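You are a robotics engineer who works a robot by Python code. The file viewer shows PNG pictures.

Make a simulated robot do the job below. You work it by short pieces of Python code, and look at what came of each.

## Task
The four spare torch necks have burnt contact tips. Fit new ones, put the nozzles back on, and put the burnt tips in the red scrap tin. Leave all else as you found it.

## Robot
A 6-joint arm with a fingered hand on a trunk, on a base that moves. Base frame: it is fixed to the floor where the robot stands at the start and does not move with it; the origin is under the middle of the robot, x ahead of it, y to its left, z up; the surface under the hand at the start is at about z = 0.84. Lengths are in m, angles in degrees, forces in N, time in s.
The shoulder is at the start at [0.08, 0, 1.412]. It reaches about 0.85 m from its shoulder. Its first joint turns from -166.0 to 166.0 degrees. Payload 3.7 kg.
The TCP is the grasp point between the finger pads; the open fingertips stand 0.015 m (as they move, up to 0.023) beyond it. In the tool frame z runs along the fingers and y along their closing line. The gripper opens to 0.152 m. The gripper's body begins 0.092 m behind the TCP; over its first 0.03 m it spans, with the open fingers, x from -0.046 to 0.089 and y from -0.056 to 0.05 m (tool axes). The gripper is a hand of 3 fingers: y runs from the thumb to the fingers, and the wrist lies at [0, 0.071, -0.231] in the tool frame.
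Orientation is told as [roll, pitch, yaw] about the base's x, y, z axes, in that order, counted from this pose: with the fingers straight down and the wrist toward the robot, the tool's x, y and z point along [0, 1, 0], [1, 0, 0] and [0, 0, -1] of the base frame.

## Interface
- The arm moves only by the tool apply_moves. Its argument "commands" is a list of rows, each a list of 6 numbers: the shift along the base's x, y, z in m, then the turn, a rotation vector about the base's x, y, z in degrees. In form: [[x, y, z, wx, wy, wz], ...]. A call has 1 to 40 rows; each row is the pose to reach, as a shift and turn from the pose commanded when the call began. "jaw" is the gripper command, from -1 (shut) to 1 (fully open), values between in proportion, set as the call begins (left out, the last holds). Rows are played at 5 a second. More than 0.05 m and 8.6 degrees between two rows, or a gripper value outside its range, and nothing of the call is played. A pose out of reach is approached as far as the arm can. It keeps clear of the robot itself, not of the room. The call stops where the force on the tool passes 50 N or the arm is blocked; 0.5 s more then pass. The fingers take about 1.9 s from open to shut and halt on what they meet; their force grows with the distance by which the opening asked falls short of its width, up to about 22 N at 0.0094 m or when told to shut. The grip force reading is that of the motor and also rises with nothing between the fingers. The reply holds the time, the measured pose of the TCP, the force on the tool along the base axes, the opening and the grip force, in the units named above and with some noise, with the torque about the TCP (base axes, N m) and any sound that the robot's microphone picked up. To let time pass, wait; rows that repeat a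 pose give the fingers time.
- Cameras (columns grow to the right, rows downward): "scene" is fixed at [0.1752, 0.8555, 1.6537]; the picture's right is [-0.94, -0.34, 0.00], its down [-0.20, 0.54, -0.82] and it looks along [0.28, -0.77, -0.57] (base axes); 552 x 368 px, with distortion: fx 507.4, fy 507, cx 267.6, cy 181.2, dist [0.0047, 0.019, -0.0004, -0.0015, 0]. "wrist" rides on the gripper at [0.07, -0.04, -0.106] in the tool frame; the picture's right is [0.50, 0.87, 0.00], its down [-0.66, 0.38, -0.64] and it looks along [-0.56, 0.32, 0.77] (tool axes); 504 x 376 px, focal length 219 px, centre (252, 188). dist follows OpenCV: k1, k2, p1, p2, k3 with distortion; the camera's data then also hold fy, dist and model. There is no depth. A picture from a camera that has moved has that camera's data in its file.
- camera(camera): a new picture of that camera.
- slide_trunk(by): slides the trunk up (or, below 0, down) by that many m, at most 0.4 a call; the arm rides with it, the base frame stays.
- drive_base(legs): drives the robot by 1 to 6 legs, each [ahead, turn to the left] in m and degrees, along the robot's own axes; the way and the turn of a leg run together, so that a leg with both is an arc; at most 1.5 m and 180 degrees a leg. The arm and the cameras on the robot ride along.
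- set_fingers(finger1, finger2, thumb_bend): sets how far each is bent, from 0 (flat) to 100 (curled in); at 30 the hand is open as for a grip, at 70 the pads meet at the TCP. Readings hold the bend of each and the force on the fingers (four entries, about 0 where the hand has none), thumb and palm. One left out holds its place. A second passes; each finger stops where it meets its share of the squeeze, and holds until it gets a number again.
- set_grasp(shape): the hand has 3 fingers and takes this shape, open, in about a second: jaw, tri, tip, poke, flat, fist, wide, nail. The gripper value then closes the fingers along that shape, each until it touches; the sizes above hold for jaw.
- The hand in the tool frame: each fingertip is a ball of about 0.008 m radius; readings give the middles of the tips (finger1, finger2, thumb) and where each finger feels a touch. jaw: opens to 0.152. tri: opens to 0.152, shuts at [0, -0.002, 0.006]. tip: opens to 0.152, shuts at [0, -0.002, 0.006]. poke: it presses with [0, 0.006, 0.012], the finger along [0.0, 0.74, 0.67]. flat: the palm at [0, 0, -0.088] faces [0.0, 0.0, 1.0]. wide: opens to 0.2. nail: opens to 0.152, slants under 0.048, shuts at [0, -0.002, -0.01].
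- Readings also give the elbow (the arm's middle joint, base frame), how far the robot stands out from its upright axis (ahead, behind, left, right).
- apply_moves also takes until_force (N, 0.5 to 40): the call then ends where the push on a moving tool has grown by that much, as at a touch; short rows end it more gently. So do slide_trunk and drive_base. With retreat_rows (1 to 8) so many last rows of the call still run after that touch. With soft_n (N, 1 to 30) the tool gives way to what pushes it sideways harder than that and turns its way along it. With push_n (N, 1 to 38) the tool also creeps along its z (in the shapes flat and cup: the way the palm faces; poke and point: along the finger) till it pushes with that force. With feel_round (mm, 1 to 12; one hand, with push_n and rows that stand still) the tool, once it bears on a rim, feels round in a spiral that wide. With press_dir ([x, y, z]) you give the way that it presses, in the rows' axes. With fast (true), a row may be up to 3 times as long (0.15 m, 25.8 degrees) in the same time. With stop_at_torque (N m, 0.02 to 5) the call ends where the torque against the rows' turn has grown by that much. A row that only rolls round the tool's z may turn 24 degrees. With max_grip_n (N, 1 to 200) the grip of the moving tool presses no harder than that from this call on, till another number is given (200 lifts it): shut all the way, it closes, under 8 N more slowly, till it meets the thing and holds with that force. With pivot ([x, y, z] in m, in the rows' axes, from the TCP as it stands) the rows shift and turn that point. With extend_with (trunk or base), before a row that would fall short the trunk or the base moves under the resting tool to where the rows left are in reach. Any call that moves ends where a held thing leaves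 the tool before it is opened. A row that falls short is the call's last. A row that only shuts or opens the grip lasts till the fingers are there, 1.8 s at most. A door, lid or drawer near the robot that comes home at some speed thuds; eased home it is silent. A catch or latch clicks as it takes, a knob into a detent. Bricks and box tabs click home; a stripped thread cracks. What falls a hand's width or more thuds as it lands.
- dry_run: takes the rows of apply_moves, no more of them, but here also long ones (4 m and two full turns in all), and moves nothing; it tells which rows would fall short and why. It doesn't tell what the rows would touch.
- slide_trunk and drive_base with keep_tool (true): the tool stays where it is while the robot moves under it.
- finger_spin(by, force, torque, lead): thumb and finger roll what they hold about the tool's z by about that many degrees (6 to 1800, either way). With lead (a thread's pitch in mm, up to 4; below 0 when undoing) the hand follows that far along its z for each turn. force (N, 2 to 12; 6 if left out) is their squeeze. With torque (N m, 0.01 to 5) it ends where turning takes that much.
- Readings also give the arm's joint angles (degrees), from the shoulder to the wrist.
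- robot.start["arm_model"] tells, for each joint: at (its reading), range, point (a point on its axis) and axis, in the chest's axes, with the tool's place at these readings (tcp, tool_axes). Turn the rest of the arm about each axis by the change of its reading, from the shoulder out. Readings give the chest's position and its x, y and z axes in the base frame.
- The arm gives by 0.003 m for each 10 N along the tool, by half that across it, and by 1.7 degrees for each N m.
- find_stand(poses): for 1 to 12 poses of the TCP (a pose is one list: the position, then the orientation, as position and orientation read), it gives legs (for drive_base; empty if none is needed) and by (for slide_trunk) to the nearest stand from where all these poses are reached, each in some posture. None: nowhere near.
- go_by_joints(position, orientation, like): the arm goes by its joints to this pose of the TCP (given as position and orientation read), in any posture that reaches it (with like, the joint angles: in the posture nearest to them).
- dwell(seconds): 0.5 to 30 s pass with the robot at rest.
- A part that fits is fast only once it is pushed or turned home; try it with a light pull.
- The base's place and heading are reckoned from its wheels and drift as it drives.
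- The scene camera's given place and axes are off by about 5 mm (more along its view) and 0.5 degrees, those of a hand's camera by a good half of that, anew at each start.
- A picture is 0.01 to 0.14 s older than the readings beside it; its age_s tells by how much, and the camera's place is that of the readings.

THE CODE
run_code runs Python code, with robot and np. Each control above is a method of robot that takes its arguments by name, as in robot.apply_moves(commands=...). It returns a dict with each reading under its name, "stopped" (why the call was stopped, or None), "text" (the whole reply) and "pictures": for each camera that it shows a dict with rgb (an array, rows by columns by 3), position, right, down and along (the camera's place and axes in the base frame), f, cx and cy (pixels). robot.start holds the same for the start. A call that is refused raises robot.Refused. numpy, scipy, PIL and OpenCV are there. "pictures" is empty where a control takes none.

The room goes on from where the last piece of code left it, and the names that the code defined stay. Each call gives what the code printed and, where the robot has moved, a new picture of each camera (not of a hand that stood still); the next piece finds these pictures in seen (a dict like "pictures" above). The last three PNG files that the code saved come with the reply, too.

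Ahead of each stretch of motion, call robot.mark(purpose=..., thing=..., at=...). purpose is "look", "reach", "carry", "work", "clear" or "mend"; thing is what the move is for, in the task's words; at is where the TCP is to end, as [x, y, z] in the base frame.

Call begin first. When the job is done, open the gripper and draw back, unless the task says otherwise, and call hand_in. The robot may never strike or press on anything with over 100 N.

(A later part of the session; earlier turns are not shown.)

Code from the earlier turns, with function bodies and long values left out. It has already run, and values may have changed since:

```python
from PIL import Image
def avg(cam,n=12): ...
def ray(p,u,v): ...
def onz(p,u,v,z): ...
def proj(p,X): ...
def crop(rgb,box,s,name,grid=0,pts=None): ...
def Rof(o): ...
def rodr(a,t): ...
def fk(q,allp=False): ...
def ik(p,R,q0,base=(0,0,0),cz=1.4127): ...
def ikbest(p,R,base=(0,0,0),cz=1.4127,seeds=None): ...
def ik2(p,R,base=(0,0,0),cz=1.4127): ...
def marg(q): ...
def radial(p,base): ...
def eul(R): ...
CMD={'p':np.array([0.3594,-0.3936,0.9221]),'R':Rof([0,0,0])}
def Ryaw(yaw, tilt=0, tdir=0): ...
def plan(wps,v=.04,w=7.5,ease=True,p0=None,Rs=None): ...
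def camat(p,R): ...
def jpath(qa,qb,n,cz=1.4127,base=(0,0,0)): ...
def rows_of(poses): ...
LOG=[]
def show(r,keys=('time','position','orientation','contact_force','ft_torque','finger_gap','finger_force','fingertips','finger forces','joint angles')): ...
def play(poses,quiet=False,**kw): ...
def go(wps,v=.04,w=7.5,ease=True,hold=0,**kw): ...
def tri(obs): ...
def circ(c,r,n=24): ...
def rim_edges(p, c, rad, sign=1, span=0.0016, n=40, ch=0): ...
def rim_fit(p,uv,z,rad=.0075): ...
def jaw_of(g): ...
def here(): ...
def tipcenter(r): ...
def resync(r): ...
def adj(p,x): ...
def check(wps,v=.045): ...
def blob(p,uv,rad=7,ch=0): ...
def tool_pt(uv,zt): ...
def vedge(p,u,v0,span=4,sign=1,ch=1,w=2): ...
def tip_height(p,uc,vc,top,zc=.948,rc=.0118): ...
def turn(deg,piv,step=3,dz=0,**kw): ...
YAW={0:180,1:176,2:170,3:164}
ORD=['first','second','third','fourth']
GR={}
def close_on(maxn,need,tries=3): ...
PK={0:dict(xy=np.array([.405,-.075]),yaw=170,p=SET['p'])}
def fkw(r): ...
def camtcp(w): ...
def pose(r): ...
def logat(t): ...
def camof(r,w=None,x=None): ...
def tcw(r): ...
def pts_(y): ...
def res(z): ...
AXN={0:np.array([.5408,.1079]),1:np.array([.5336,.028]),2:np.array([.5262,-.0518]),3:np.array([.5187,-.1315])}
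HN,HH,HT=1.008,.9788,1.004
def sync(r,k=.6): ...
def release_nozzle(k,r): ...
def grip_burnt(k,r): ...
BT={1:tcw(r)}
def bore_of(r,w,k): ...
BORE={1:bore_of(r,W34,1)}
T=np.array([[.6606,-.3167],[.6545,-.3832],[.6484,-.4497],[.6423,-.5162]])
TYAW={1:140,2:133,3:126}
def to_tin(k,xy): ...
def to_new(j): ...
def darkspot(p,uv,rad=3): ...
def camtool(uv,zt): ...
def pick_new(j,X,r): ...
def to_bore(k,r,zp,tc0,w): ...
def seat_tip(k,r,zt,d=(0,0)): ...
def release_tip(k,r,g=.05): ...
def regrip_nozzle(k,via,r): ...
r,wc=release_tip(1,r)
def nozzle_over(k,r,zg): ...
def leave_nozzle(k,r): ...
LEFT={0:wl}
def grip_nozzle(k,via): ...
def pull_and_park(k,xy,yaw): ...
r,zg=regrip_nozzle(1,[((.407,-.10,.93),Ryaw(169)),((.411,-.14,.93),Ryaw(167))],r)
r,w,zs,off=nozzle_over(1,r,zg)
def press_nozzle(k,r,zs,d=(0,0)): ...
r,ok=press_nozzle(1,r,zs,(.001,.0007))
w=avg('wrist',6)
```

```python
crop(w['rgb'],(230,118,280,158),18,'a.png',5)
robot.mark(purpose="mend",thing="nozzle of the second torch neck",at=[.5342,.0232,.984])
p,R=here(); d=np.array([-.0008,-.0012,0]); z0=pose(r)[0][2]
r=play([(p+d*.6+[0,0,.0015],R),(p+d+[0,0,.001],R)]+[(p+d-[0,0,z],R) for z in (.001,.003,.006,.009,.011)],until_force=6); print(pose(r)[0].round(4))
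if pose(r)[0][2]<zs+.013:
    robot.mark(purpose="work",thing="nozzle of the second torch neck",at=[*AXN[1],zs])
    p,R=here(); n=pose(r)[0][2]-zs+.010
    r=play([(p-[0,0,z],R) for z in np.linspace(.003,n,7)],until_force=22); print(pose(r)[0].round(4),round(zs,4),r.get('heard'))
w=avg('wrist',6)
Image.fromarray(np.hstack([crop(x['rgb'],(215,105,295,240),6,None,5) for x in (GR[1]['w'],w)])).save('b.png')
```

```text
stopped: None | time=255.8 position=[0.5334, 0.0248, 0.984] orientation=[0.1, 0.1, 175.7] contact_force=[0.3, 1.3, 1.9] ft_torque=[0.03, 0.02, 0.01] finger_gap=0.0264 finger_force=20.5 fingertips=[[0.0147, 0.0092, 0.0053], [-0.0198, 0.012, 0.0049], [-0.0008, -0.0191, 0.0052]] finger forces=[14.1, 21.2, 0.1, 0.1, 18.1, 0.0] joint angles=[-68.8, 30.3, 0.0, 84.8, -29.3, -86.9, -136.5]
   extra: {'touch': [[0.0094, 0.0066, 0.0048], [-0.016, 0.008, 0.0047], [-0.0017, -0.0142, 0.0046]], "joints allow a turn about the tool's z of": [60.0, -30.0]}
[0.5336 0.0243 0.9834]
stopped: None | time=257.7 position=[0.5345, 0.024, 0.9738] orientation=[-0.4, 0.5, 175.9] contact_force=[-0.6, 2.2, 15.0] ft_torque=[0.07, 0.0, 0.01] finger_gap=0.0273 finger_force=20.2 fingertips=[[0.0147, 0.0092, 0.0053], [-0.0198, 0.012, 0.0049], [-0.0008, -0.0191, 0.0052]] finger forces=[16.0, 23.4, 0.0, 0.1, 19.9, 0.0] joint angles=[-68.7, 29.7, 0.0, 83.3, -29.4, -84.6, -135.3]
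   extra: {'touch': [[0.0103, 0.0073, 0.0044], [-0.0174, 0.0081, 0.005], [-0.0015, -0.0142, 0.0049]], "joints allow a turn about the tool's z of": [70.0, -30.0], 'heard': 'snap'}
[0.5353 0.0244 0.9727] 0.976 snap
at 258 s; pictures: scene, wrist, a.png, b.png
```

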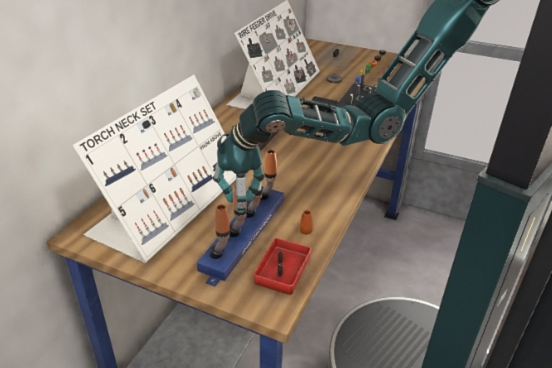

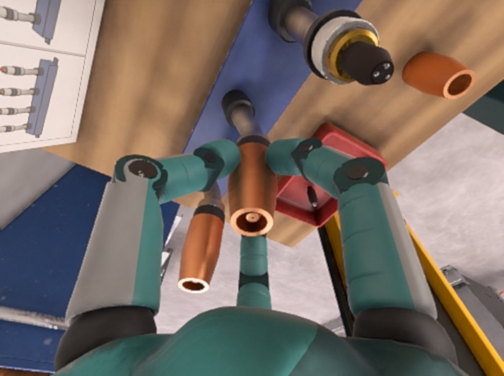

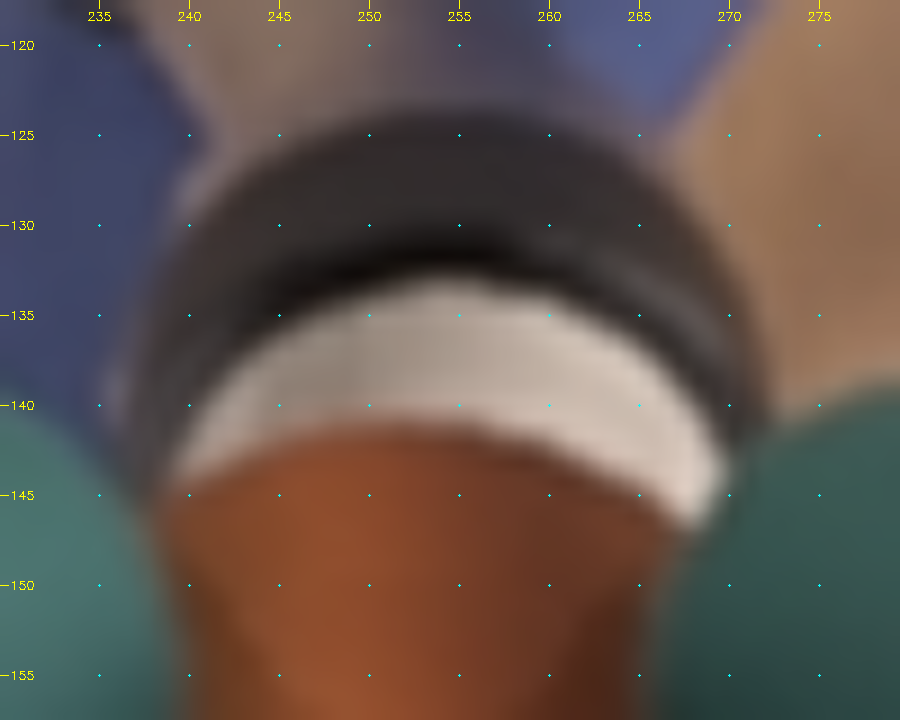

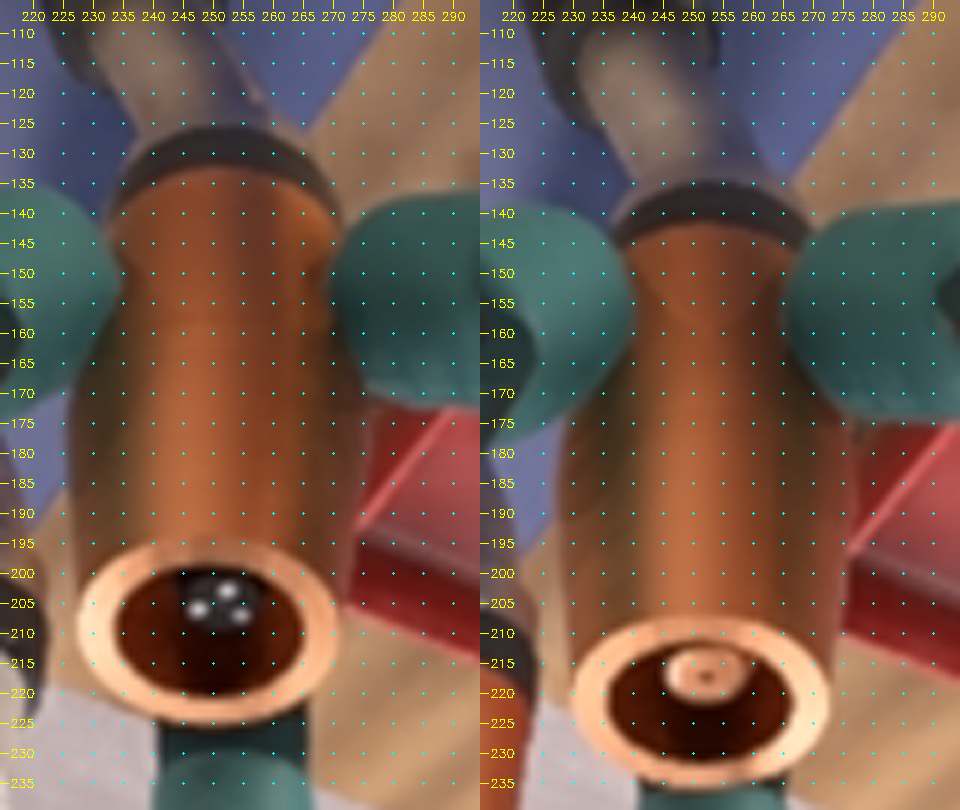

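```python
r,wl=leave_nozzle(1,r); LEFT[1]=wl; print('rim',rim_fit(wl,proj(wl,[*AXN[1],HN])[0],HN)[:2])
def take_burnt(k,via,r):
    sync(r)
    robot.mark(purpose="reach",thing=f"burnt tip of the {ORD[k]} torch neck",at=[*AXN[k],.996])
    a=AXN[k]; wps=via+[((*a,1.028),Ryaw(YAW[k]),.03),((*a,.9965),Ryaw(YAW[k]),.02)]
    assert check(wps)>2
    r=go(wps,v=.045,jaw=jaw_of(.028)); assert abs(r['contact_force'][2])<3
    r=close_on(10,5); BT[k]=tcw(r); print('axis by fingers',BT[k].round(4))
    robot.mark(purpose="work",thing=f"burnt tip of the {ORD[k]} torch neck",at=[*a,1.027])
    p,R=here()
    r=play([(p+[0,0,z],R) for z in (.003,.007,.013,.022,.032)]); assert r['stopped'] is None and r['finger_force']>4 and abs(r['contact_force'][2])<3
    w=avg('wrist',8); BORE[k]=bore_of(r,w,k); print('bore',BORE[k])
    return r,w
r,w=take_burnt(2,[((.531,.0,1.04),Ryaw(174))],r)
assert BORE[2][1]<.0052 and np.linalg.norm(BORE[2][0][:2]-AXN[2])<.003
r,wt=to_tin(2,(.396,.045))
Image.fromarray(np.hstack([crop(wl['rgb'],(205,80,305,200),6,None),crop(w['rgb'],(215,105,290,195),8,None),crop(wt['rgb'],(130,20,380,260),3,None)])).save('a.png')
```

```text
stopped: None | time=259.4 position=[0.5343, 0.0223, 1.0266] contact_force=[0.1, -0.3, 0.4] finger_gap=0.0492
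   extra: {"joints allow a turn about the tool's z of": [50.0, -30.0]}
rim (array([0.53340285, 0.02790258, 1.008     ]), np.float64(0.007713183318167399))
margins [18, 16, 15, 17, 19, 21]
stopped: None | time=261.1 position=[0.5257, -0.0514, 0.9956] orientation=[0.0, -0.1, 170.5] contact_force=[0.4, 0.3, 1.0] ft_torque=[-0.02, -0.02, 0.02] finger_gap=0.0269 finger_force=0.1 fingertips=[[0.0188, 0.011, 0.0065], [-0.02, 0.0112, 0.0062], [0.0006, -0.0227, 0.0063]] finger forces=[0.0, 0.0, 0.0, 0.0, 0.0, 0.0] joint angles=[-62.5, 22.9, 0.0, 100.7, -28.8, -94.0, -141.2]
   extra: {"joints allow a turn about the tool's z of": [40.0, -30.0]}
stopped: None | time=262.7 position=[0.5262, -0.0513, 0.9953] orientation=[0.0, 0.0, 170.5] contact_force=[0.5, 1.1, 0.5] finger_gap=0.0055 finger_force=7.1 finger forces=[5.8, 7.2, 0.0, 0.0, 7.9, 0.0]
   extra: {'mean force': [0.38, -0.01, 0.15], 'touch': [[0.0045, 0.0028, 0.0059], [-0.0046, 0.0041, 0.0062], [0.0003, -0.0047, 0.0074]], "joints allow a turn about the tool's z of": [40.0, -30.0]}
axis by fingers [ 0.5248 -0.0509  0.9895]
stopped: None | time=264.1 position=[0.5245, -0.053, 1.0282] orientation=[0.0, 0.0, 170.5] contact_force=[-0.2, 0.1, -0.4] ft_torque=[0.01, 0.02, 0.02] finger_gap=0.0051 finger_force=6.7 fingertips=[[0.0103, 0.0065, 0.0059], [-0.0106, 0.0063, 0.0068], [-0.0004, -0.0104, 0.0061]] finger forces=[6.1, 6.9, 0.0, 0.0, 7.6, 0.0] joint angles=[-62.6, 25.3, 0.0, 104.7, -29.3, -99.7, -144.3]
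   extra: {'touch': [[0.0057, 0.0043, 0.0055], [-0.0048, 0.0039, 0.0061], [-0.0013, -0.0041, 0.0069]], "joints allow a turn about the tool's z of": [30.0, -30.0]}
bore (array([ 0.52564531, -0.05221192,  0.9788    ]), np.float64(0.00461886197422849), array([251.0959195 , 137.96410617]))
margins [15, 13, 14, 17, 22, 27, 32, 34]
stopped: None | time=266.2 position=[0.3944, 0.0427, 0.8793] orientation=[-0.1, 0.0, -177.0] contact_force=[0.1, 0.3, -0.3] ft_torque=[0.01, -0.01, -0.04] finger_gap=0.0046 finger_force=7.3 fingertips=[[0.0103, 0.0065, 0.0059], [-0.0106, 0.0063, 0.0068], [0.0005, -0.0101, 0.0071]] finger forces=[6.4, 7.0, 0.0, 0.0, 7.5, 0.0] joint angles=[-85.0, 13.8, 0.0, 88.6, -33.7, -80.4, -122.4]
   extra: {'touch': [[0.0057, 0.0032, 0.0059], [-0.0051, 0.0037, 0.0075], [-0.0004, -0.004, 0.0066]], "joints allow a turn about the tool's z of": [60.0, -40.0]}
stopped: None | time=268.4 position=[0.3969, 0.0416, 0.9204] orientation=[-0.2, 0.1, -177.0] contact_force=[0.8, 0.6, 0.3] ft_torque=[0.02, 0.02, 0.03] finger_gap=0.028 finger_force=0.2 fingertips=[[0.0194, 0.011, 0.0058], [-0.019, 0.0113, 0.0064], [0.0006, -0.0228, 0.0061]] finger forces=[0.0, 0.1, 0.0, 0.0, 0.0, 0.0] joint angles=[-84.6, 14.9, 0.0, 96.0, -33.0, -87.2, -127.4]
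   extra: {"joints allow a turn about the tool's z of": [50.0, -40.0]}
at 268 s; pictures: scene, wrist, a.png
```

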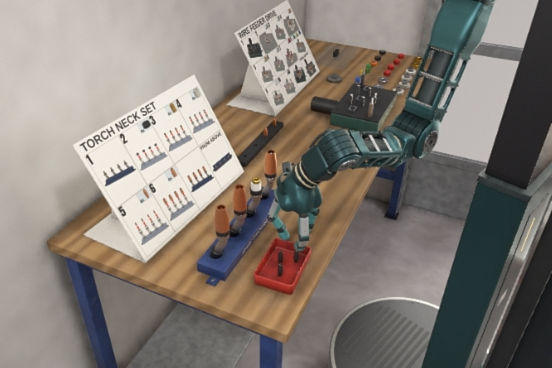

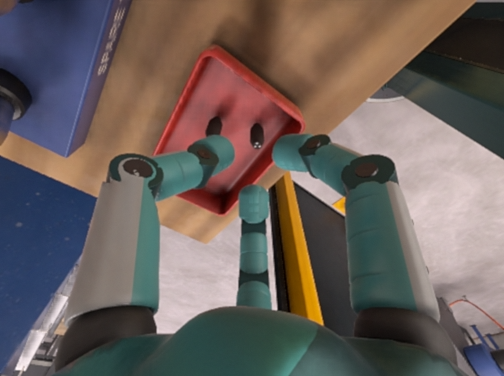

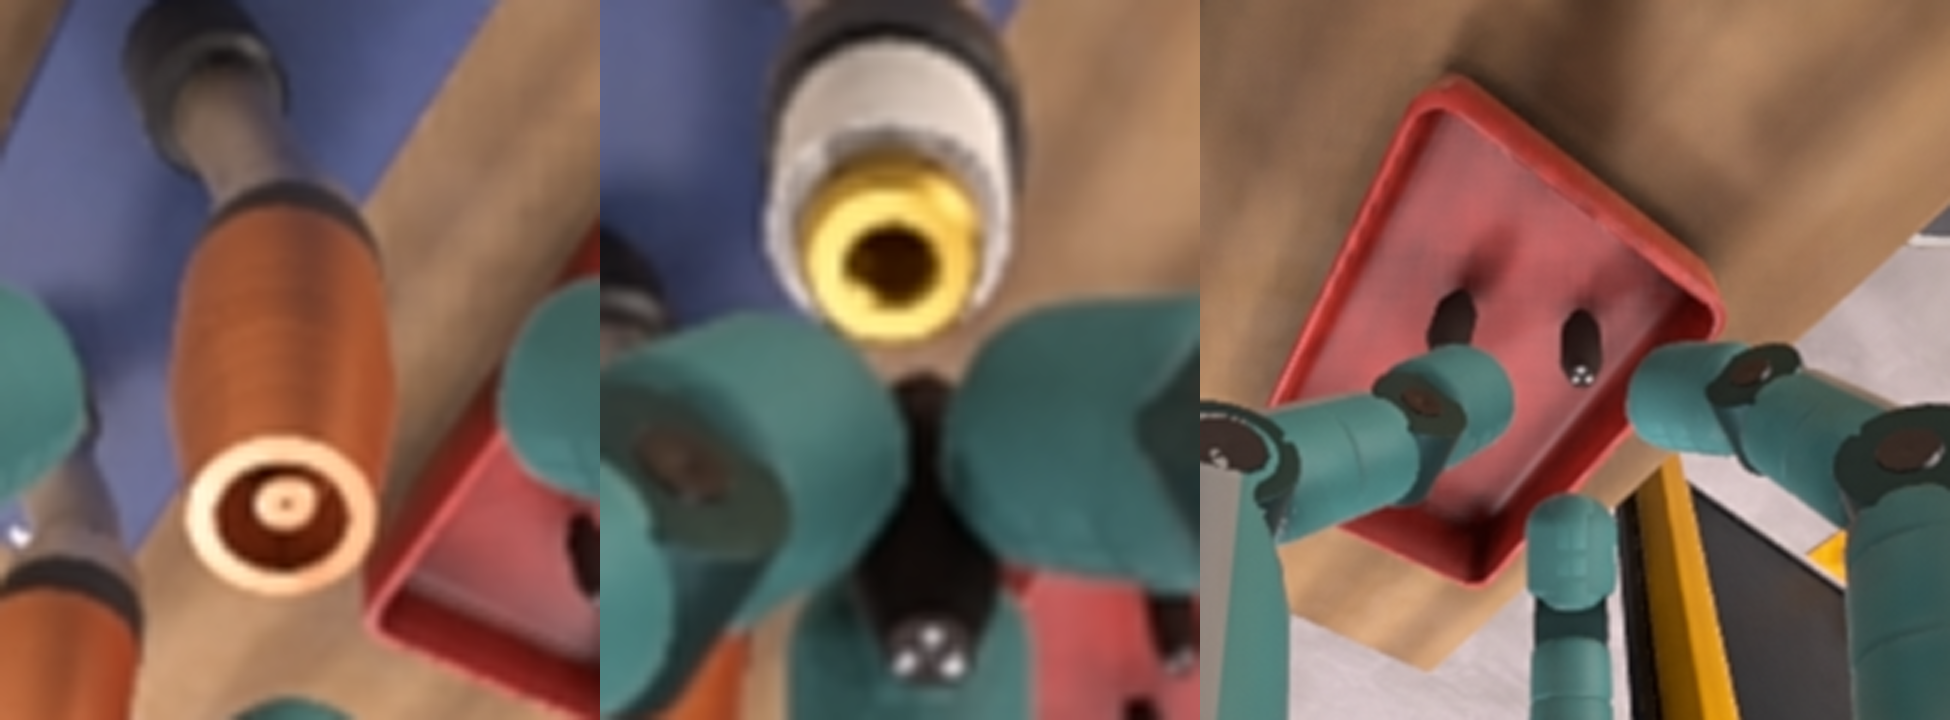

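```python
def pick_new(j,X,r):
    sync(r)
    r=go([((*X[:2],.8755),Ryaw(TYAW[j]))],v=.02,jaw=jaw_of(.024))
    assert abs(r['contact_force'][2])<3
    r=close_on(10,5); zp=pose(r)[0][2]; tc0=tipcenter(r)[0]; print('picked at',tcw(r).round(4),tc0.round(4),zp)
    robot.mark(purpose="carry",thing="new contact tip",at=[*AXN[j],.997])
    p,R=here()
    r=play([(p+[0,0,z],R) for z in (.003,.008,.016,.03)],quiet=True); assert r['stopped'] is None and r['finger_force']>4
    return r,zp,tc0,avg('wrist',6)
r,w,X,uv=to_new(2)
uv=darkspot(w,uv); X=onz(w,*uv,.8821); print(uv,X.round(4),T[2]); wpre=w
assert np.linalg.norm(X[:2]-T[2])<.004
X[:2]=(X[:2]+T[2])/2
uv4=darkspot(w,proj(w,[*(T[2]+[-.0063,-.067]),.8821])[0],4); T[3]=onz(w,*uv4,.8821)[:2]; print('T4',uv4,T[3])
r,zp,tc0,wp=pick_new(2,X,r)
AXN[2]=np.array([.5256,-.0521])
r,w,off,zt=to_bore(2,r,zp,tc0,wp)
print(pose(r)[0],zt,tipcenter(r)[0])
Image.fromarray(np.hstack([crop(wp['rgb'],(215,110,290,200),10,None,5),crop(w['rgb'],(215,110,290,200),10,None,5,proj(w,circ([*AXN[2],HH],.0046,12)))])).save('a.png')
crop(wpre['rgb'],(180,0,330,200),3,'b.png',0,[uv,uv4])
```

```text
margins [25, 19, 14, 11, 10, 9, 10, 11, 13, 16, 18, 18, 20, 22, 24, 27, 29]
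stopped: None | time=272.3 position=[0.6481, -0.4535, 0.912] orientation=[-0.1, 0.0, 133.3] contact_force=[-0.3, -0.2, -0.4] ft_torque=[0.0, 0.0, 0.01] finger_gap=0.028 finger_force=0.1 fingertips=[[0.0198, 0.0107, 0.0068], [-0.019, 0.0113, 0.0064], [0.0006, -0.0228, 0.0061]] finger forces=[0.0, 0.0, 0.0, 0.0, 0.0, 0.0] joint angles=[-10.1, 30.8, 0.0, 68.2, -22.6, -65.7, -143.5]
   extra: {"joints allow a turn about the tool's z of": [70.0, -20.0]}
new tip at [ 0.6472 -0.4516  0.8821] [255.18978146 152.50771838]
[254.4442129  152.65216436] [ 0.6478 -0.4517  0.8821] [ 0.64753658 -0.45108497]
T4 [230.75645473  44.80046734] [ 0.64139465 -0.51831149]
stopped: None | time=273.5 position=[0.6474, -0.4501, 0.8768] orientation=[-0.1, 0.1, 133.4] contact_force=[0.2, 0.0, 0.4] ft_torque=[0.02, 0.01, 0.0] finger_gap=0.0242 finger_force=0.1 fingertips=[[0.0171, 0.0105, 0.0076], [-0.0166, 0.01, 0.0059], [0.0, -0.0222, 0.0063]] finger forces=[0.1, 0.0, 0.0, 0.0, 0.1, 0.1] joint angles=[-10.5, 30.7, 0.0, 60.4, -24.6, -58.6, -139.6]
   extra: {"joints allow a turn about the tool's z of": [50.0, -20.0]}
stopped: None | time=274.8 position=[0.6478, -0.4511, 0.876] orientation=[-0.1, 0.0, 133.4] contact_force=[-0.1, 0.3, 0.2] finger_gap=0.0059 finger_force=6.9 finger forces=[7.2, 6.5, 0.0, 0.0, 7.6, 0.0]
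   extra: {'mean force': [0.0, 0.14, 0.01], 'touch': [[0.005, 0.0016, 0.0062], [-0.0046, 0.0037, 0.0058], [0.0011, -0.0067, 0.0068]], "joints allow a turn about the tool's z of": [50.0, -20.0]}
picked at [ 0.6479 -0.4512  0.8688] [-0.     -0.0012  0.0065] 0.8752251655760412
in hand: fingers [-0.     -0.0012  0.0065] camera [ 0.001  -0.0016 -0.0069] [251.91736151 180.91986476]
margins [28, 24, 21, 20, 18, 18, 17, 15, 13, 13, 12, 13, 14, 17, 18]
stopped: None | time=279.7 position=[0.5238, -0.0516, 1.0127] orientation=[-0.3, 0.1, 169.9] contact_force=[-0.5, 0.0, 0.2] ft_torque=[-0.02, 0.04, -0.01] finger_gap=0.0065 finger_force=7.0 fingertips=[[0.0101, 0.0052, 0.0075], [-0.0096, 0.0052, 0.0055], [0.0005, -0.0132, 0.0059]] finger forces=[7.3, 6.8, 0.1, 0.0, 7.6, 0.0] joint angles=[-62.8, 24.1, 0.0, 102.9, -29.2, -97.1, -142.3]
   extra: {'touch': [[0.0051, 0.0022, 0.007], [-0.0038, 0.003, 0.0059], [0.0015, -0.0071, 0.0068]], "joints allow a turn about the tool's z of": [40.0, -30.0]}
[ 0.52383668 -0.05092358  1.01289886] 1.0062251655760415 [ 0.00025    -0.00136522  0.0063    ]
at 280 s; pictures: scene, wrist, a.png, b.png
```

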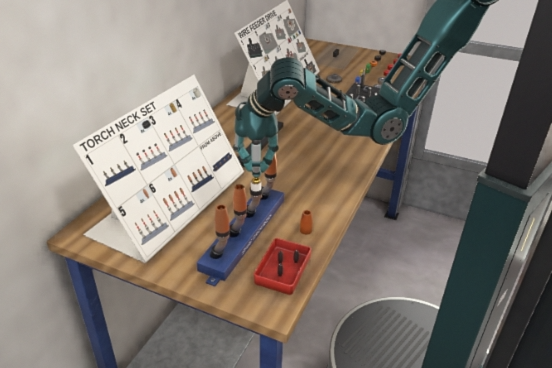

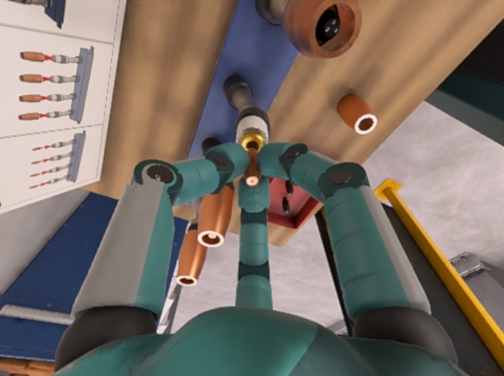

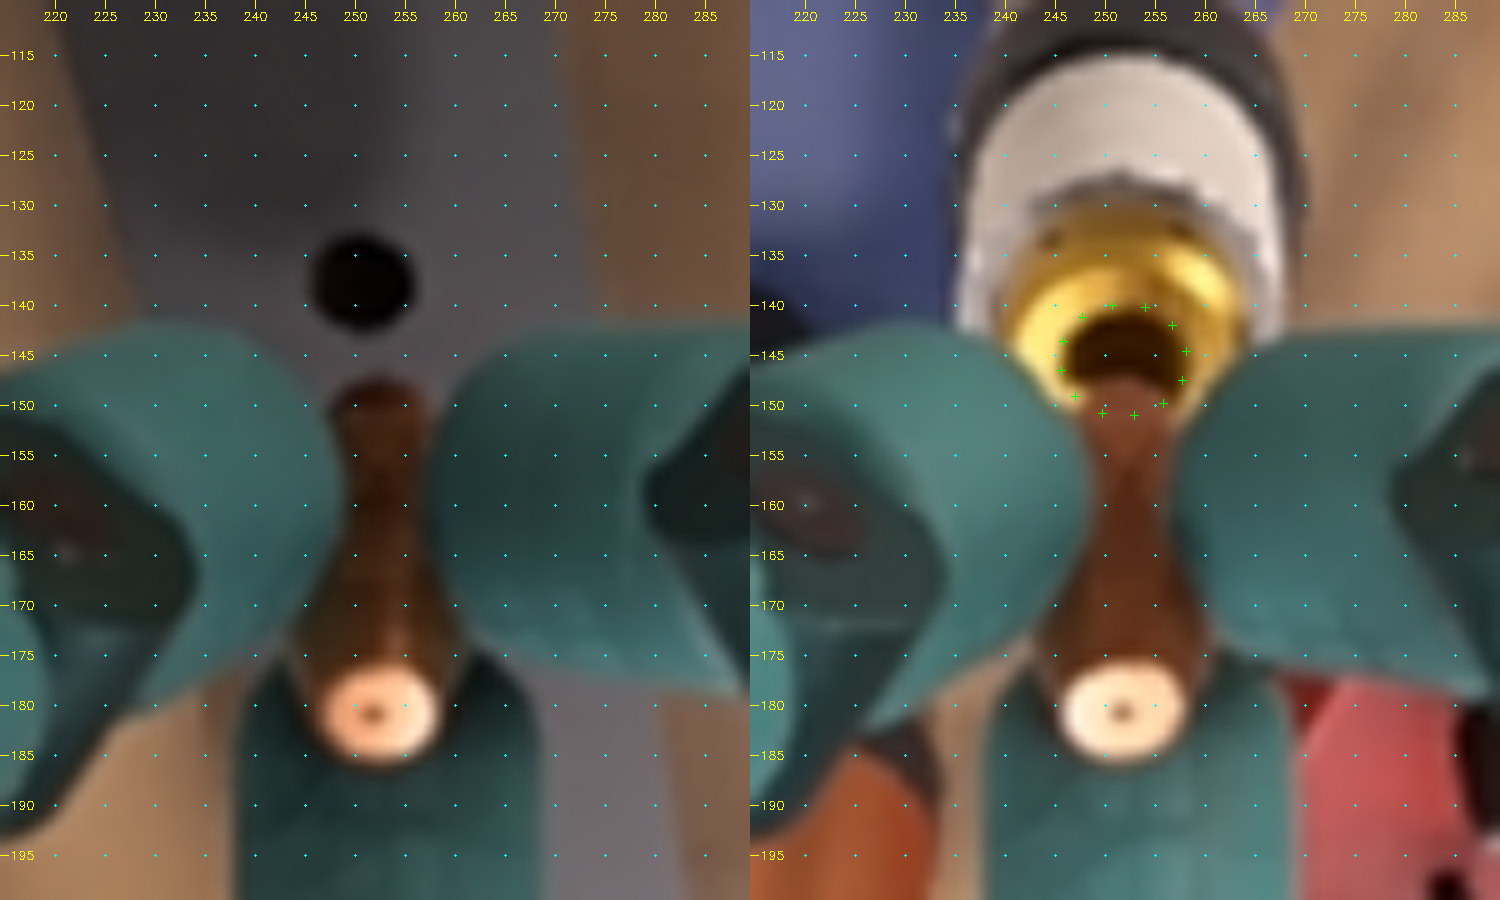

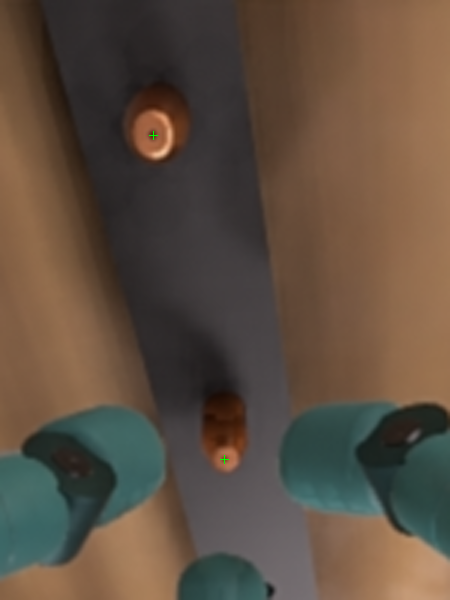

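```python
r,ok=seat_tip(2,r,zt); print(ok); assert ok
r,wc=release_tip(2,r)
sync(r)
YAW[3]=168
r=grip_nozzle(3,[((.522,-.09,1.04),Ryaw(169))])
crop(wc['rgb'],(215,90,290,180),8,'a.png',5)
```

```text
stopped: stopped in row 5: the force on the tool changed by as much as was asked; the commanded pose now lies on the row's line, as far along as the tool got | time=281.2 position=[0.5241, -0.0509, 1.0048] orientation=[-0.3, 0.1, 169.9] contact_force=[0.6, -0.5, -1.2] ft_torque=[-0.04, -0.04, 0.02] finger_gap=0.0065 finger_force=7.7 fingertips=[[0.0102, 0.0047, 0.0057], [-0.01, 0.0062, 0.0059], [0.0005, -0.0132, 0.0059]] finger forces=[8.5, 6.4, 0.0, 0.0, 8.7, 0.1] joint angles=[-62.8, 23.3, 0.0, 101.9, -29.2, -95.5, -141.4]
   extra: {'touch': [[0.0047, 0.002, 0.0064], [-0.0052, 0.0041, 0.0067], [-0.0001, -0.0068, 0.0055]], "joints allow a turn about the tool's z of": [40.0, -30.0], 'stopped in row 5': "the force on the tool changed by as much as was asked; the commanded pose now lies on the row's line, as far along as the tool got"}
seat at 0.997 reached [ 0.524  -0.0509  1.0039]
False
Traceback (most recent call last):
  File "code64", line 2, in <module>
    r,ok=seat_tip(2,r,zt); print(ok); assert ok
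                                             ^^
AssertionError
at 281 s; pictures: scene, wrist
```

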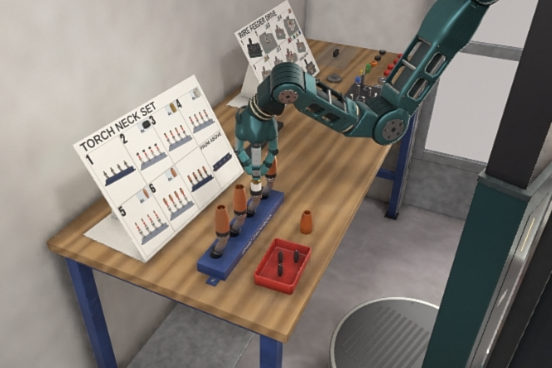

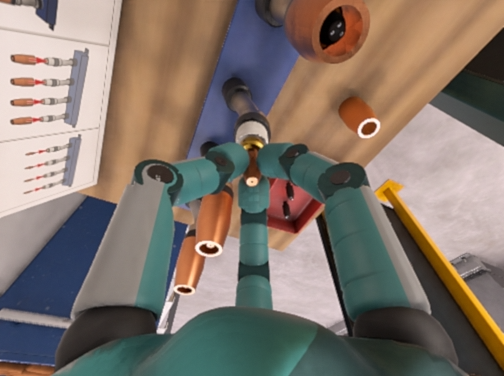

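```python
r=LOG[-1]; w2=camof(r,avg('wrist',12))
def gam(a,g=.6): return (255*(a/255.)**g).astype(np.uint8)
Image.fromarray(np.hstack([crop(gam(x['rgb']),(235,122,270,165),20,None,5) for x in (w,w2)])).save('a.png')
print(proj(w2,[*AXN[2],HH]), vedge(w2,251.5,120), vedge(w,251.5,114.5))
```

```text
[[252.03373585 152.22658597]] 120.54999999999974 115.19999999999973
at 281 s; pictures: a.png
```

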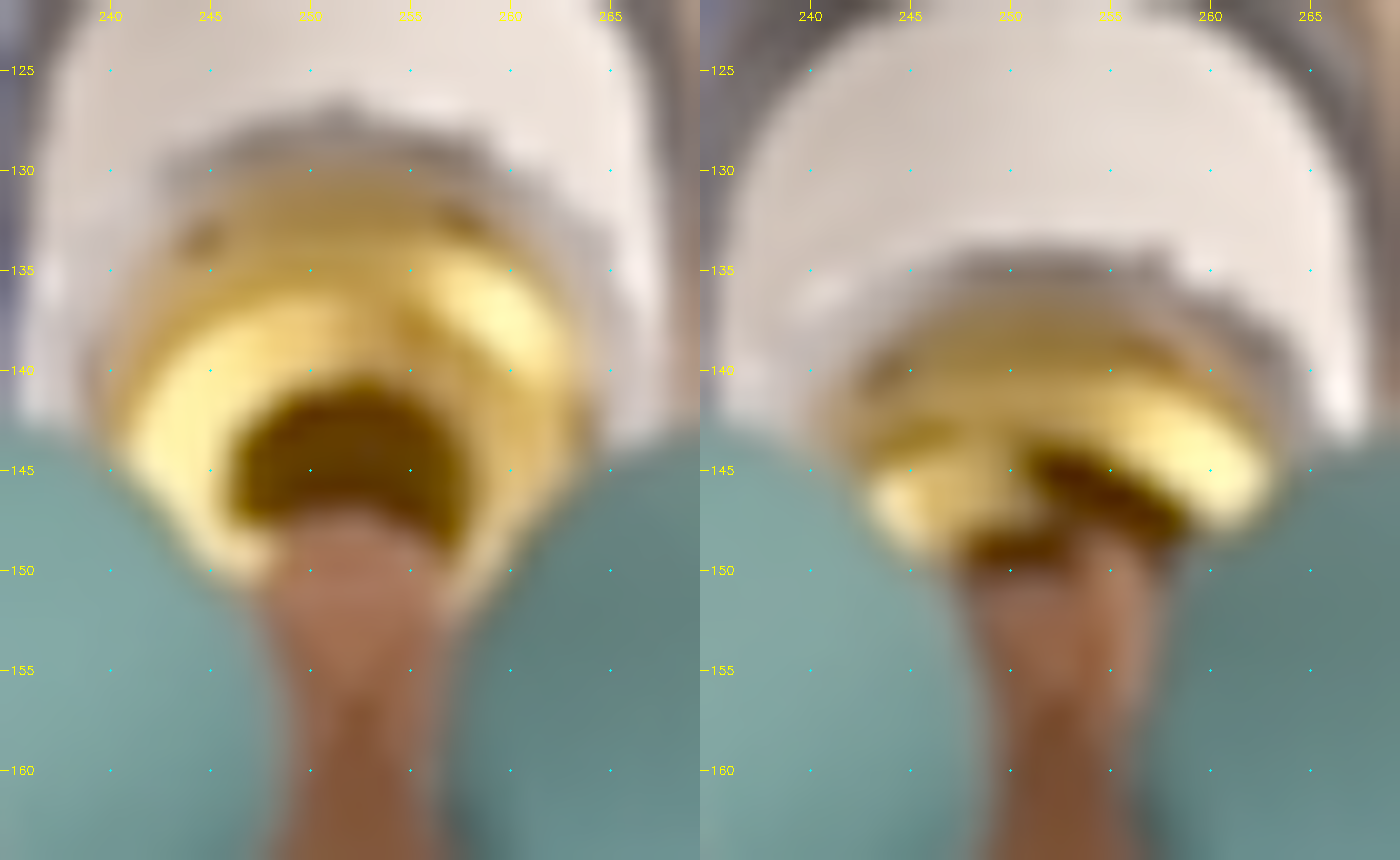

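```python
p,R=here()
r=play([(p-[0,0,z],R) for z in (.002,.004,.006,.008,.010,.012,.0135)],until_force=5); print(pose(r)[0].round(4),zt-.0092)
w3=camof(r,avg('wrist',8))
Image.fromarray(np.hstack([crop(gam(x['rgb']),(230,115,275,195),12,None,5) for x in (w2,w3)])).save('a.png')
```

```text
stopped: stopped in row 6: the force on the tool changed by as much as was asked; the commanded pose now lies on the row's line, as far along as the tool got | time=283.0 position=[0.5234, -0.0518, 0.9973] orientation=[-0.3, 0.1, 170.0] contact_force=[0.1, -0.6, 1.5] ft_torque=[-0.04, 0.0, -0.02] finger_gap=0.0073 finger_force=10.2 fingertips=[[0.0098, 0.0055, 0.0057], [-0.0093, 0.0052, 0.0063], [0.0005, -0.0132, 0.0059]] finger forces=[10.5, 8.3, 0.0, 0.0, 10.8, 0.1] joint angles=[-62.8, 22.8, 0.0, 101.1, -29.1, -94.4, -140.8]
   extra: {'touch': [[0.0048, 0.0025, 0.0064], [-0.0056, 0.0029, 0.006], [0.0, -0.0069, 0.0065]], "joints allow a turn about the tool's z of": [40.0, -30.0], 'stopped in row 6': "the force on the tool changed by as much as was asked; the commanded pose now lies on the row's line, as far along as the tool got"}
[ 0.5237 -0.0512  0.9968] 0.9970251655760415
at 283 s; pictures: scene, wrist, a.png
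```

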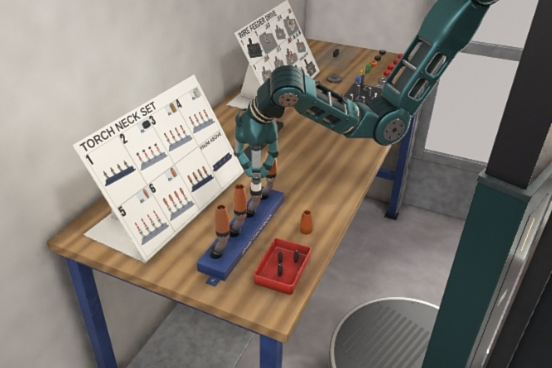

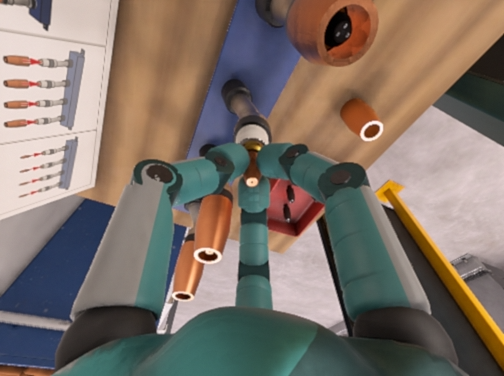

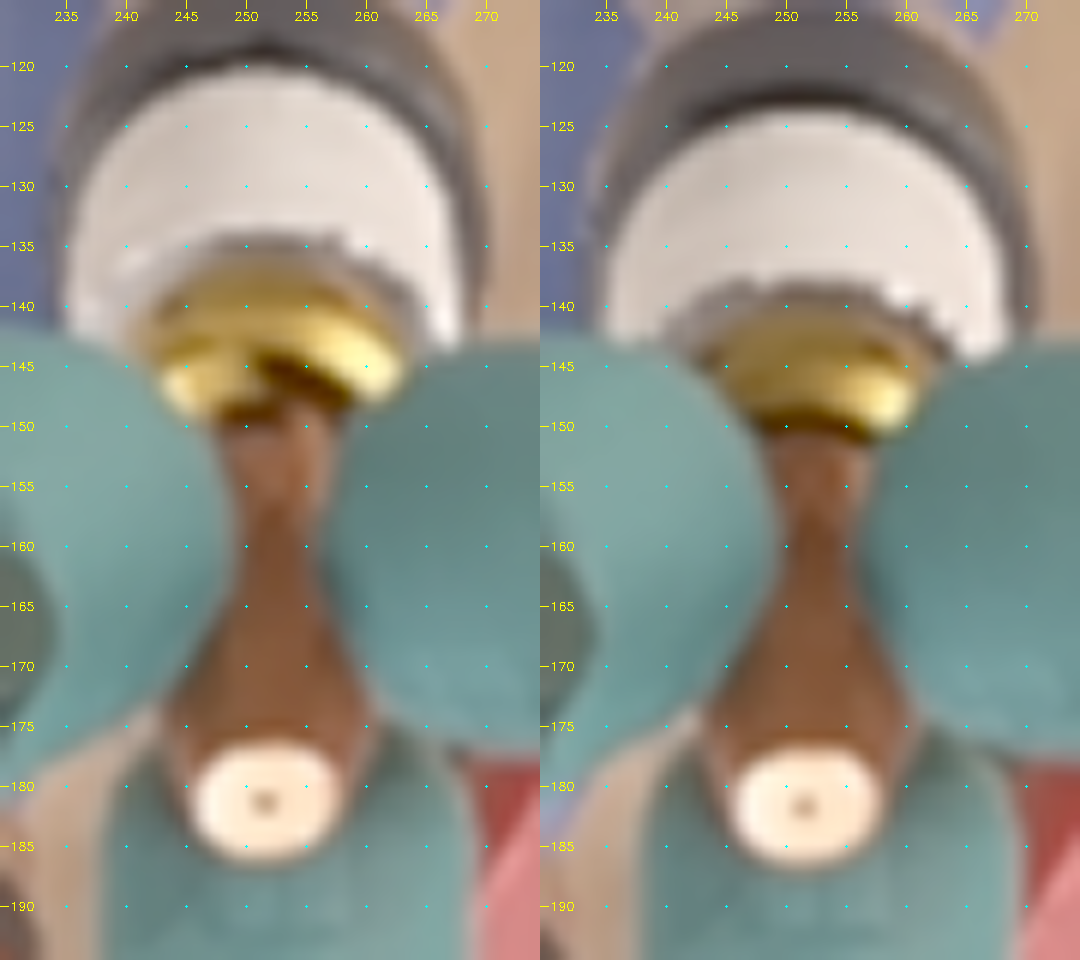

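```python
r,wc=release_tip(2,r)
sync(r)
YAW[3]=168
r=grip_nozzle(3,[((.522,-.09,1.04),Ryaw(169))]) if True else None
crop(wc['rgb'],(215,90,290,180),8,'a.png',5)
```

```text
tip height check (array([ 0.5255, -0.0517]), array([ 0.5257, -0.0516,  1.0044]), np.float64(106.04))
margins [14, 12, 14, 17, 21, 23]
stopped: None | time=287.0 position=[0.5177, -0.1325, 0.9787] orientation=[0.4, 0.1, 168.3] contact_force=[-0.2, 0.2, 0.3] ft_torque=[0.04, -0.04, -0.04] finger_gap=0.0488 finger_force=0.1 fingertips=[[0.0289, 0.017, 0.0063], [-0.0293, 0.0175, 0.0065], [0.0001, -0.0328, 0.0058]] finger forces=[0.0, 0.1, 0.1, 0.1, 0.0, 0.0] joint angles=[-53.7, 14.2, 0.0, 110.3, -25.6, -92.3, -146.8]
   extra: {"joints allow a turn about the tool's z of": [50.0, -20.0]}
rim [ 0.5175 -0.1312  1.008 ] 0.007830677673676066
stopped: None | time=289.1 position=[0.5192, -0.1332, 0.9776] orientation=[0.3, 0.2, 168.1] contact_force=[0.4, -0.9, 0.1] finger_gap=0.024 finger_force=20.8 finger forces=[18.9, 16.5, 0.0, 0.0, 20.3, 0.1]
   extra: {'mean force': [0.43, -0.29, 0.12], 'touch': [[0.0127, 0.0073, 0.0058], [-0.0139, 0.0084, 0.0056], [-0.0004, -0.0141, 0.0061]], "joints allow a turn about the tool's z of": [50.0, -20.0]}
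fingers [ 0.518  -0.1313  0.972 ]
at 289 s; pictures: scene, wrist, a.png
```

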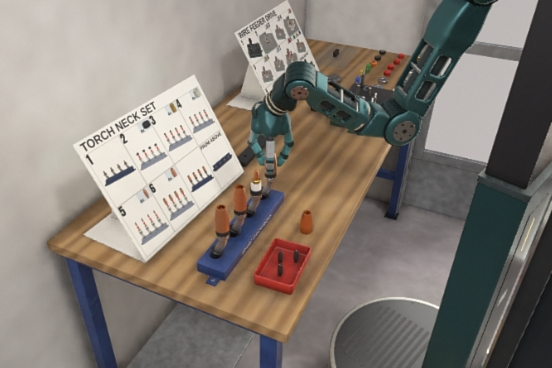

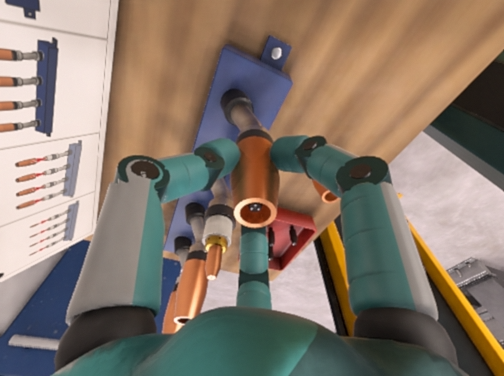

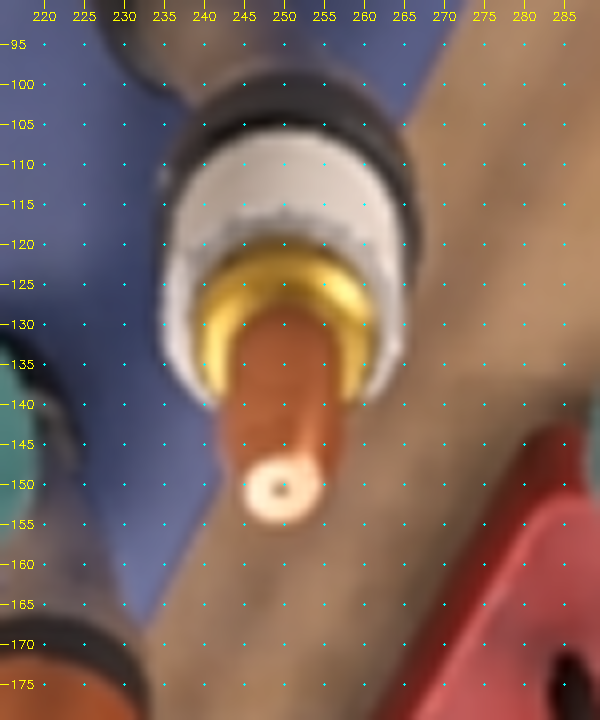

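```python
AXN[3]=np.array([.5178,-.1314])
r=pull_and_park(3,(.412,-.155),168)
r=release_nozzle(3,r)
sync(r)
r,zg=regrip_nozzle(2,[((.41,-.13,.93),Ryaw(169)),((.406,-.092,.93),Ryaw(170))],r)
AXN[2]=np.array([.5255,-.0519])
r,w,zs,off=nozzle_over(2,r,zg)
crop(gam(w['rgb'],.8),(225,105,285,160),15,'a.png',5,np.vstack([proj(w,circ([*AXN[2],.9515],.0118,16))]))
```

```text
stopped: None | time=291.2 position=[0.5195, -0.1306, 1.0451] orientation=[0.2, 0.1, 168.2] contact_force=[0.6, 0.0, -0.7] ft_torque=[0.0, -0.03, 0.0] finger_gap=0.0234 finger_force=20.0 fingertips=[[0.0175, 0.0094, 0.0059], [-0.018, 0.0105, 0.0056], [0.0001, -0.0192, 0.0057]] finger forces=[18.4, 17.3, 0.1, 0.0, 19.2, 0.0] joint angles=[-53.7, 20.7, 0.0, 117.5, -26.6, -104.6, -152.8]
   extra: {'touch': [[0.0136, 0.0065, 0.0052], [-0.0138, 0.0082, 0.0057], [-0.0016, -0.0142, 0.0059]], "joints allow a turn about the tool's z of": [30.0, -20.0], 'heard': 'pop'}
slip px [-0.8 -1.4]
margins [10, 10, 13, 19, 24, 29, 32, 34]
stopped: None | time=293.3 position=[0.4148, -0.1555, 0.8748] orientation=[0.1, -0.4, 168.3] contact_force=[-0.6, 0.0, -0.9] ft_torque=[0.01, 0.0, 0.01] finger_gap=0.0241 finger_force=20.2 fingertips=[[0.0175, 0.0094, 0.0059], [-0.018, 0.0105, 0.0056], [0.0001, -0.0192, 0.0057]] finger forces=[18.5, 17.6, 0.0, 0.1, 19.8, 0.0] joint angles=[-60.4, -7.1, 0.0, 112.6, -29.2, -78.5, -132.5]
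   extra: {'touch': [[0.0126, 0.0072, 0.0064], [-0.0128, 0.0081, 0.0051], [-0.001, -0.0142, 0.0052]], "joints allow a turn about the tool's z of": [60.0, -30.0]}
stopped: stopped in row 5: the force on the tool changed by as much as was asked; the commanded pose now lies on the row's line, as far along as the tool got | time=294.7 position=[0.413, -0.1551, 0.8668] orientation=[0.1, -0.4, 168.3] contact_force=[0.5, -0.9, 0.1] ft_torque=[0.01, -0.01, 0.0] finger_gap=0.0233 finger_force=20.1 fingertips=[[0.0166, 0.0101, 0.006], [-0.0179, 0.0117, 0.0054], [0.0001, -0.0192, 0.0057]] finger forces=[18.7, 17.5, 0.0, 0.1, 19.9, 0.2] joint angles=[-60.8, -7.3, 0.0, 111.1, -29.6, -77.1, -131.3]
   extra: {'touch': [[0.0123, 0.0064, 0.0059], [-0.0132, 0.0085, 0.0048], [-0.0012, -0.0147, 0.0053]], "joints allow a turn about the tool's z of": [60.0, -30.0], 'stopped in row 5': "the force on the tool changed by as much as was asked; the commanded pose now lies on the row's line, as far along as the tool got"}
{'xy': array([ 0.412, -0.155]), 'yaw': 168, 'p': array([ 0.4131122 , -0.15428379,  0.86613979]), 'tc': array([ 0.41253551, -0.15302778,  0.86044375])}
stopped: None | time=296.8 position=[0.4137, -0.1542, 0.9138] orientation=[0.1, -0.3, 168.3] contact_force=[0.6, -0.3, 0.0] ft_torque=[0.0, 0.03, 0.03] finger_gap=0.0498 finger_force=0.1 fingertips=[[0.0278, 0.0163, 0.0062], [-0.0295, 0.0159, 0.0065], [-0.0001, -0.0322, 0.0061]] finger forces=[0.0, 0.1, 0.0, 0.0, 0.0, 0.0] joint angles=[-60.6, -5.7, 0.0, 120.0, -28.8, -86.2, -136.6]
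   extra: {"joints allow a turn about the tool's z of": [50.0, -30.0]}
parked [ 0.4122 -0.1537  0.8965] 0.007660120113849033
margins [26, 24, 22, 25, 28, 31, 33]
stopped: None | time=298.7 position=[0.4056, -0.0759, 0.8657] orientation=[0.2, 0.3, 170.0] contact_force=[-0.3, 1.3, -0.2] ft_torque=[0.01, -0.01, 0.03] finger_gap=0.0498 finger_force=0.0 fingertips=[[0.0278, 0.0163, 0.0062], [-0.0295, 0.0159, 0.0065], [-0.0001, -0.0322, 0.0061]] finger forces=[0.0, 0.0, 0.1, 0.0, 0.1, 0.0] joint angles=[-74.1, 0.3, 0.0, 102.9, -34.7, -82.3, -121.3]
   extra: {"joints allow a turn about the tool's z of": [50.0, -40.0]}
rim [ 0.4049 -0.076   0.8962] 0.0077 tcp [ 0.4048 -0.0754  0.8657]
stopped: None | time=302.3 position=[0.4044, -0.0747, 0.8647] orientation=[0.2, 0.3, 170.0] contact_force=[-0.3, 0.6, -0.2] finger_gap=0.0269 finger_force=14.0 finger forces=[11.5, 12.7, 0.0, 0.0, 12.1, 0.0]
   extra: {'mean force': [-0.06, 0.24, 0.38], 'touch': [[0.014, 0.0072, 0.0053], [-0.0122, 0.0084, 0.0056], [-0.0016, -0.0143, 0.0053]], "joints allow a turn about the tool's z of": [50.0, -40.0]}
[ 0.0005 -0.0001  0.0057] 0.864708497481808
in hand [ 0.0005 -0.0001  0.0057] [ 0.0015 -0.0007 -0.0315] home z 0.9765
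margins [31, 26, 19, 13, 8, 7, 10, 13, 15, 18, 19]
stopped: None | time=305.1 position=[0.5249, -0.0502, 1.0048] orientation=[0.2, 0.3, 170.0] contact_force=[0.6, -1.2, -1.5] ft_torque=[-0.03, 0.01, 0.01] finger_gap=0.0271 finger_force=20.1 fingertips=[[0.0171, 0.0095, 0.0042], [-0.0169, 0.0113, 0.006], [0.0008, -0.02, 0.0055]] finger forces=[17.5, 17.8, 0.0, 0.0, 17.5, 0.0] joint angles=[-63.0, 23.6, 0.0, 101.6, -29.7, -95.6, -141.5]
   extra: {'touch': [[0.0129, 0.0069, 0.0053], [-0.0123, 0.008, 0.0062], [-0.0006, -0.015, 0.0049]], "joints allow a turn about the tool's z of": [40.0, -30.0]}
tcp [ 0.5249 -0.0504  1.0047] aim [ 0.5253 -0.0508]
at 305 s; pictures: scene, wrist, a.png
```

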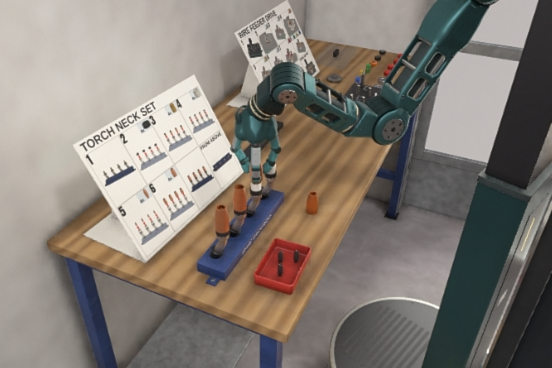

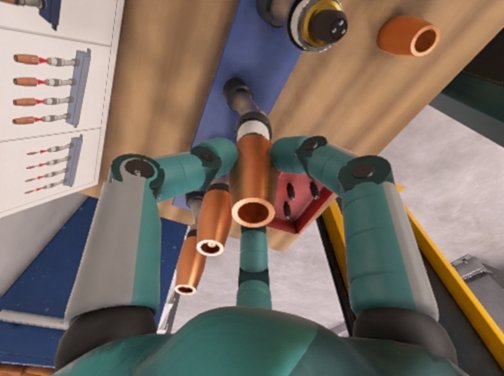

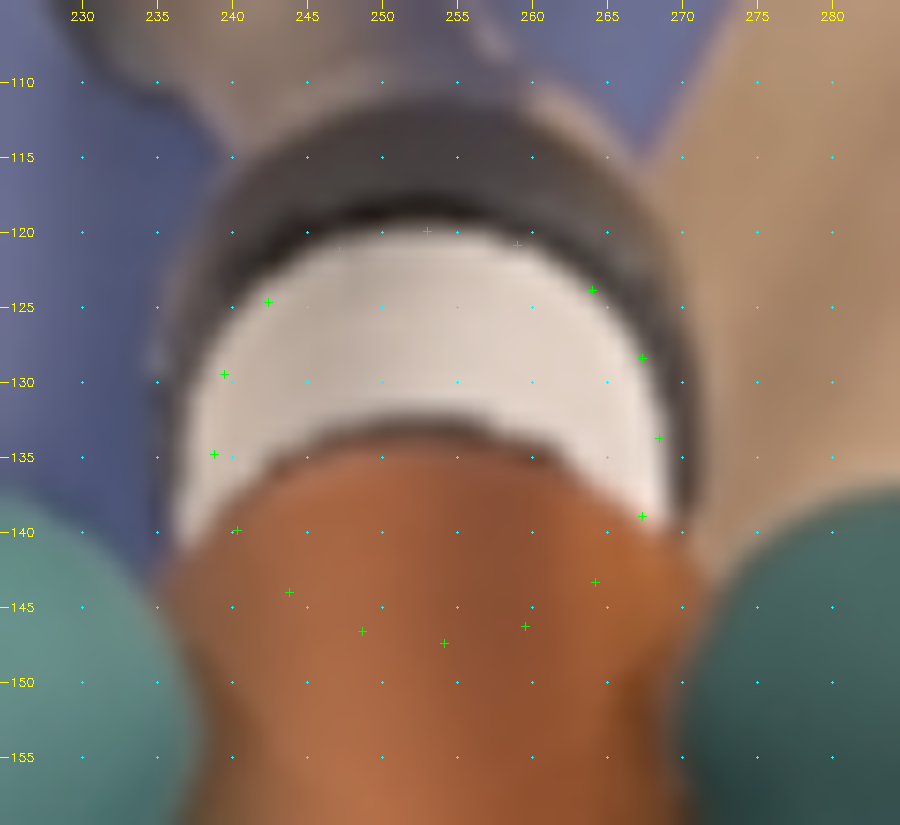

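```python
r,ok=press_nozzle(2,r,zs,(.0003,-.0006)); print(ok)
w=avg('wrist',6)
Image.fromarray(np.hstack([crop(x['rgb'],(215,105,295,240),6,None,5) for x in (GR[2]['w'],w)])).save('a.png')
```

```text
stopped: None | time=306.7 position=[0.5253, -0.0507, 0.9856] orientation=[0.2, 0.3, 170.0] contact_force=[0.7, 0.1, 1.6] ft_torque=[-0.03, -0.06, 0.01] finger_gap=0.0271 finger_force=19.7 fingertips=[[0.0171, 0.0095, 0.0042], [-0.0169, 0.0113, 0.006], [0.0008, -0.02, 0.0055]] finger forces=[17.6, 17.9, 0.0, 0.0, 18.3, 0.0] joint angles=[-62.9, 22.2, 0.0, 99.3, -29.5, -92.3, -139.7]
   extra: {'touch': [[0.0126, 0.0077, 0.0047], [-0.0116, 0.008, 0.006], [-0.0006, -0.0146, 0.0042]], "joints allow a turn about the tool's z of": [50.0, -30.0]}
stopped: None | time=308.3 position=[0.5252, -0.0502, 0.976] orientation=[-0.2, 0.8, 169.9] contact_force=[-0.2, -0.9, 13.6] ft_torque=[0.02, 0.0, 0.0] finger_gap=0.028 finger_force=20.4 fingertips=[[0.0171, 0.0095, 0.0042], [-0.0168, 0.0105, 0.0051], [0.0008, -0.02, 0.0055]] finger forces=[20.3, 20.4, 0.0, 0.0, 20.1, 0.0] joint angles=[-62.9, 21.3, 0.0, 98.0, -29.6, -90.0, -138.5]
   extra: {'touch': [[0.013, 0.0066, 0.0053], [-0.0113, 0.0078, 0.0053], [0.0001, -0.0155, 0.0048]], "joints allow a turn about the tool's z of": [50.0, -30.0], 'heard': 'snap'}
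[ 0.526  -0.0506  0.9746] 0.9765 snap
True
at 308 s; pictures: scene, wrist, a.png
```

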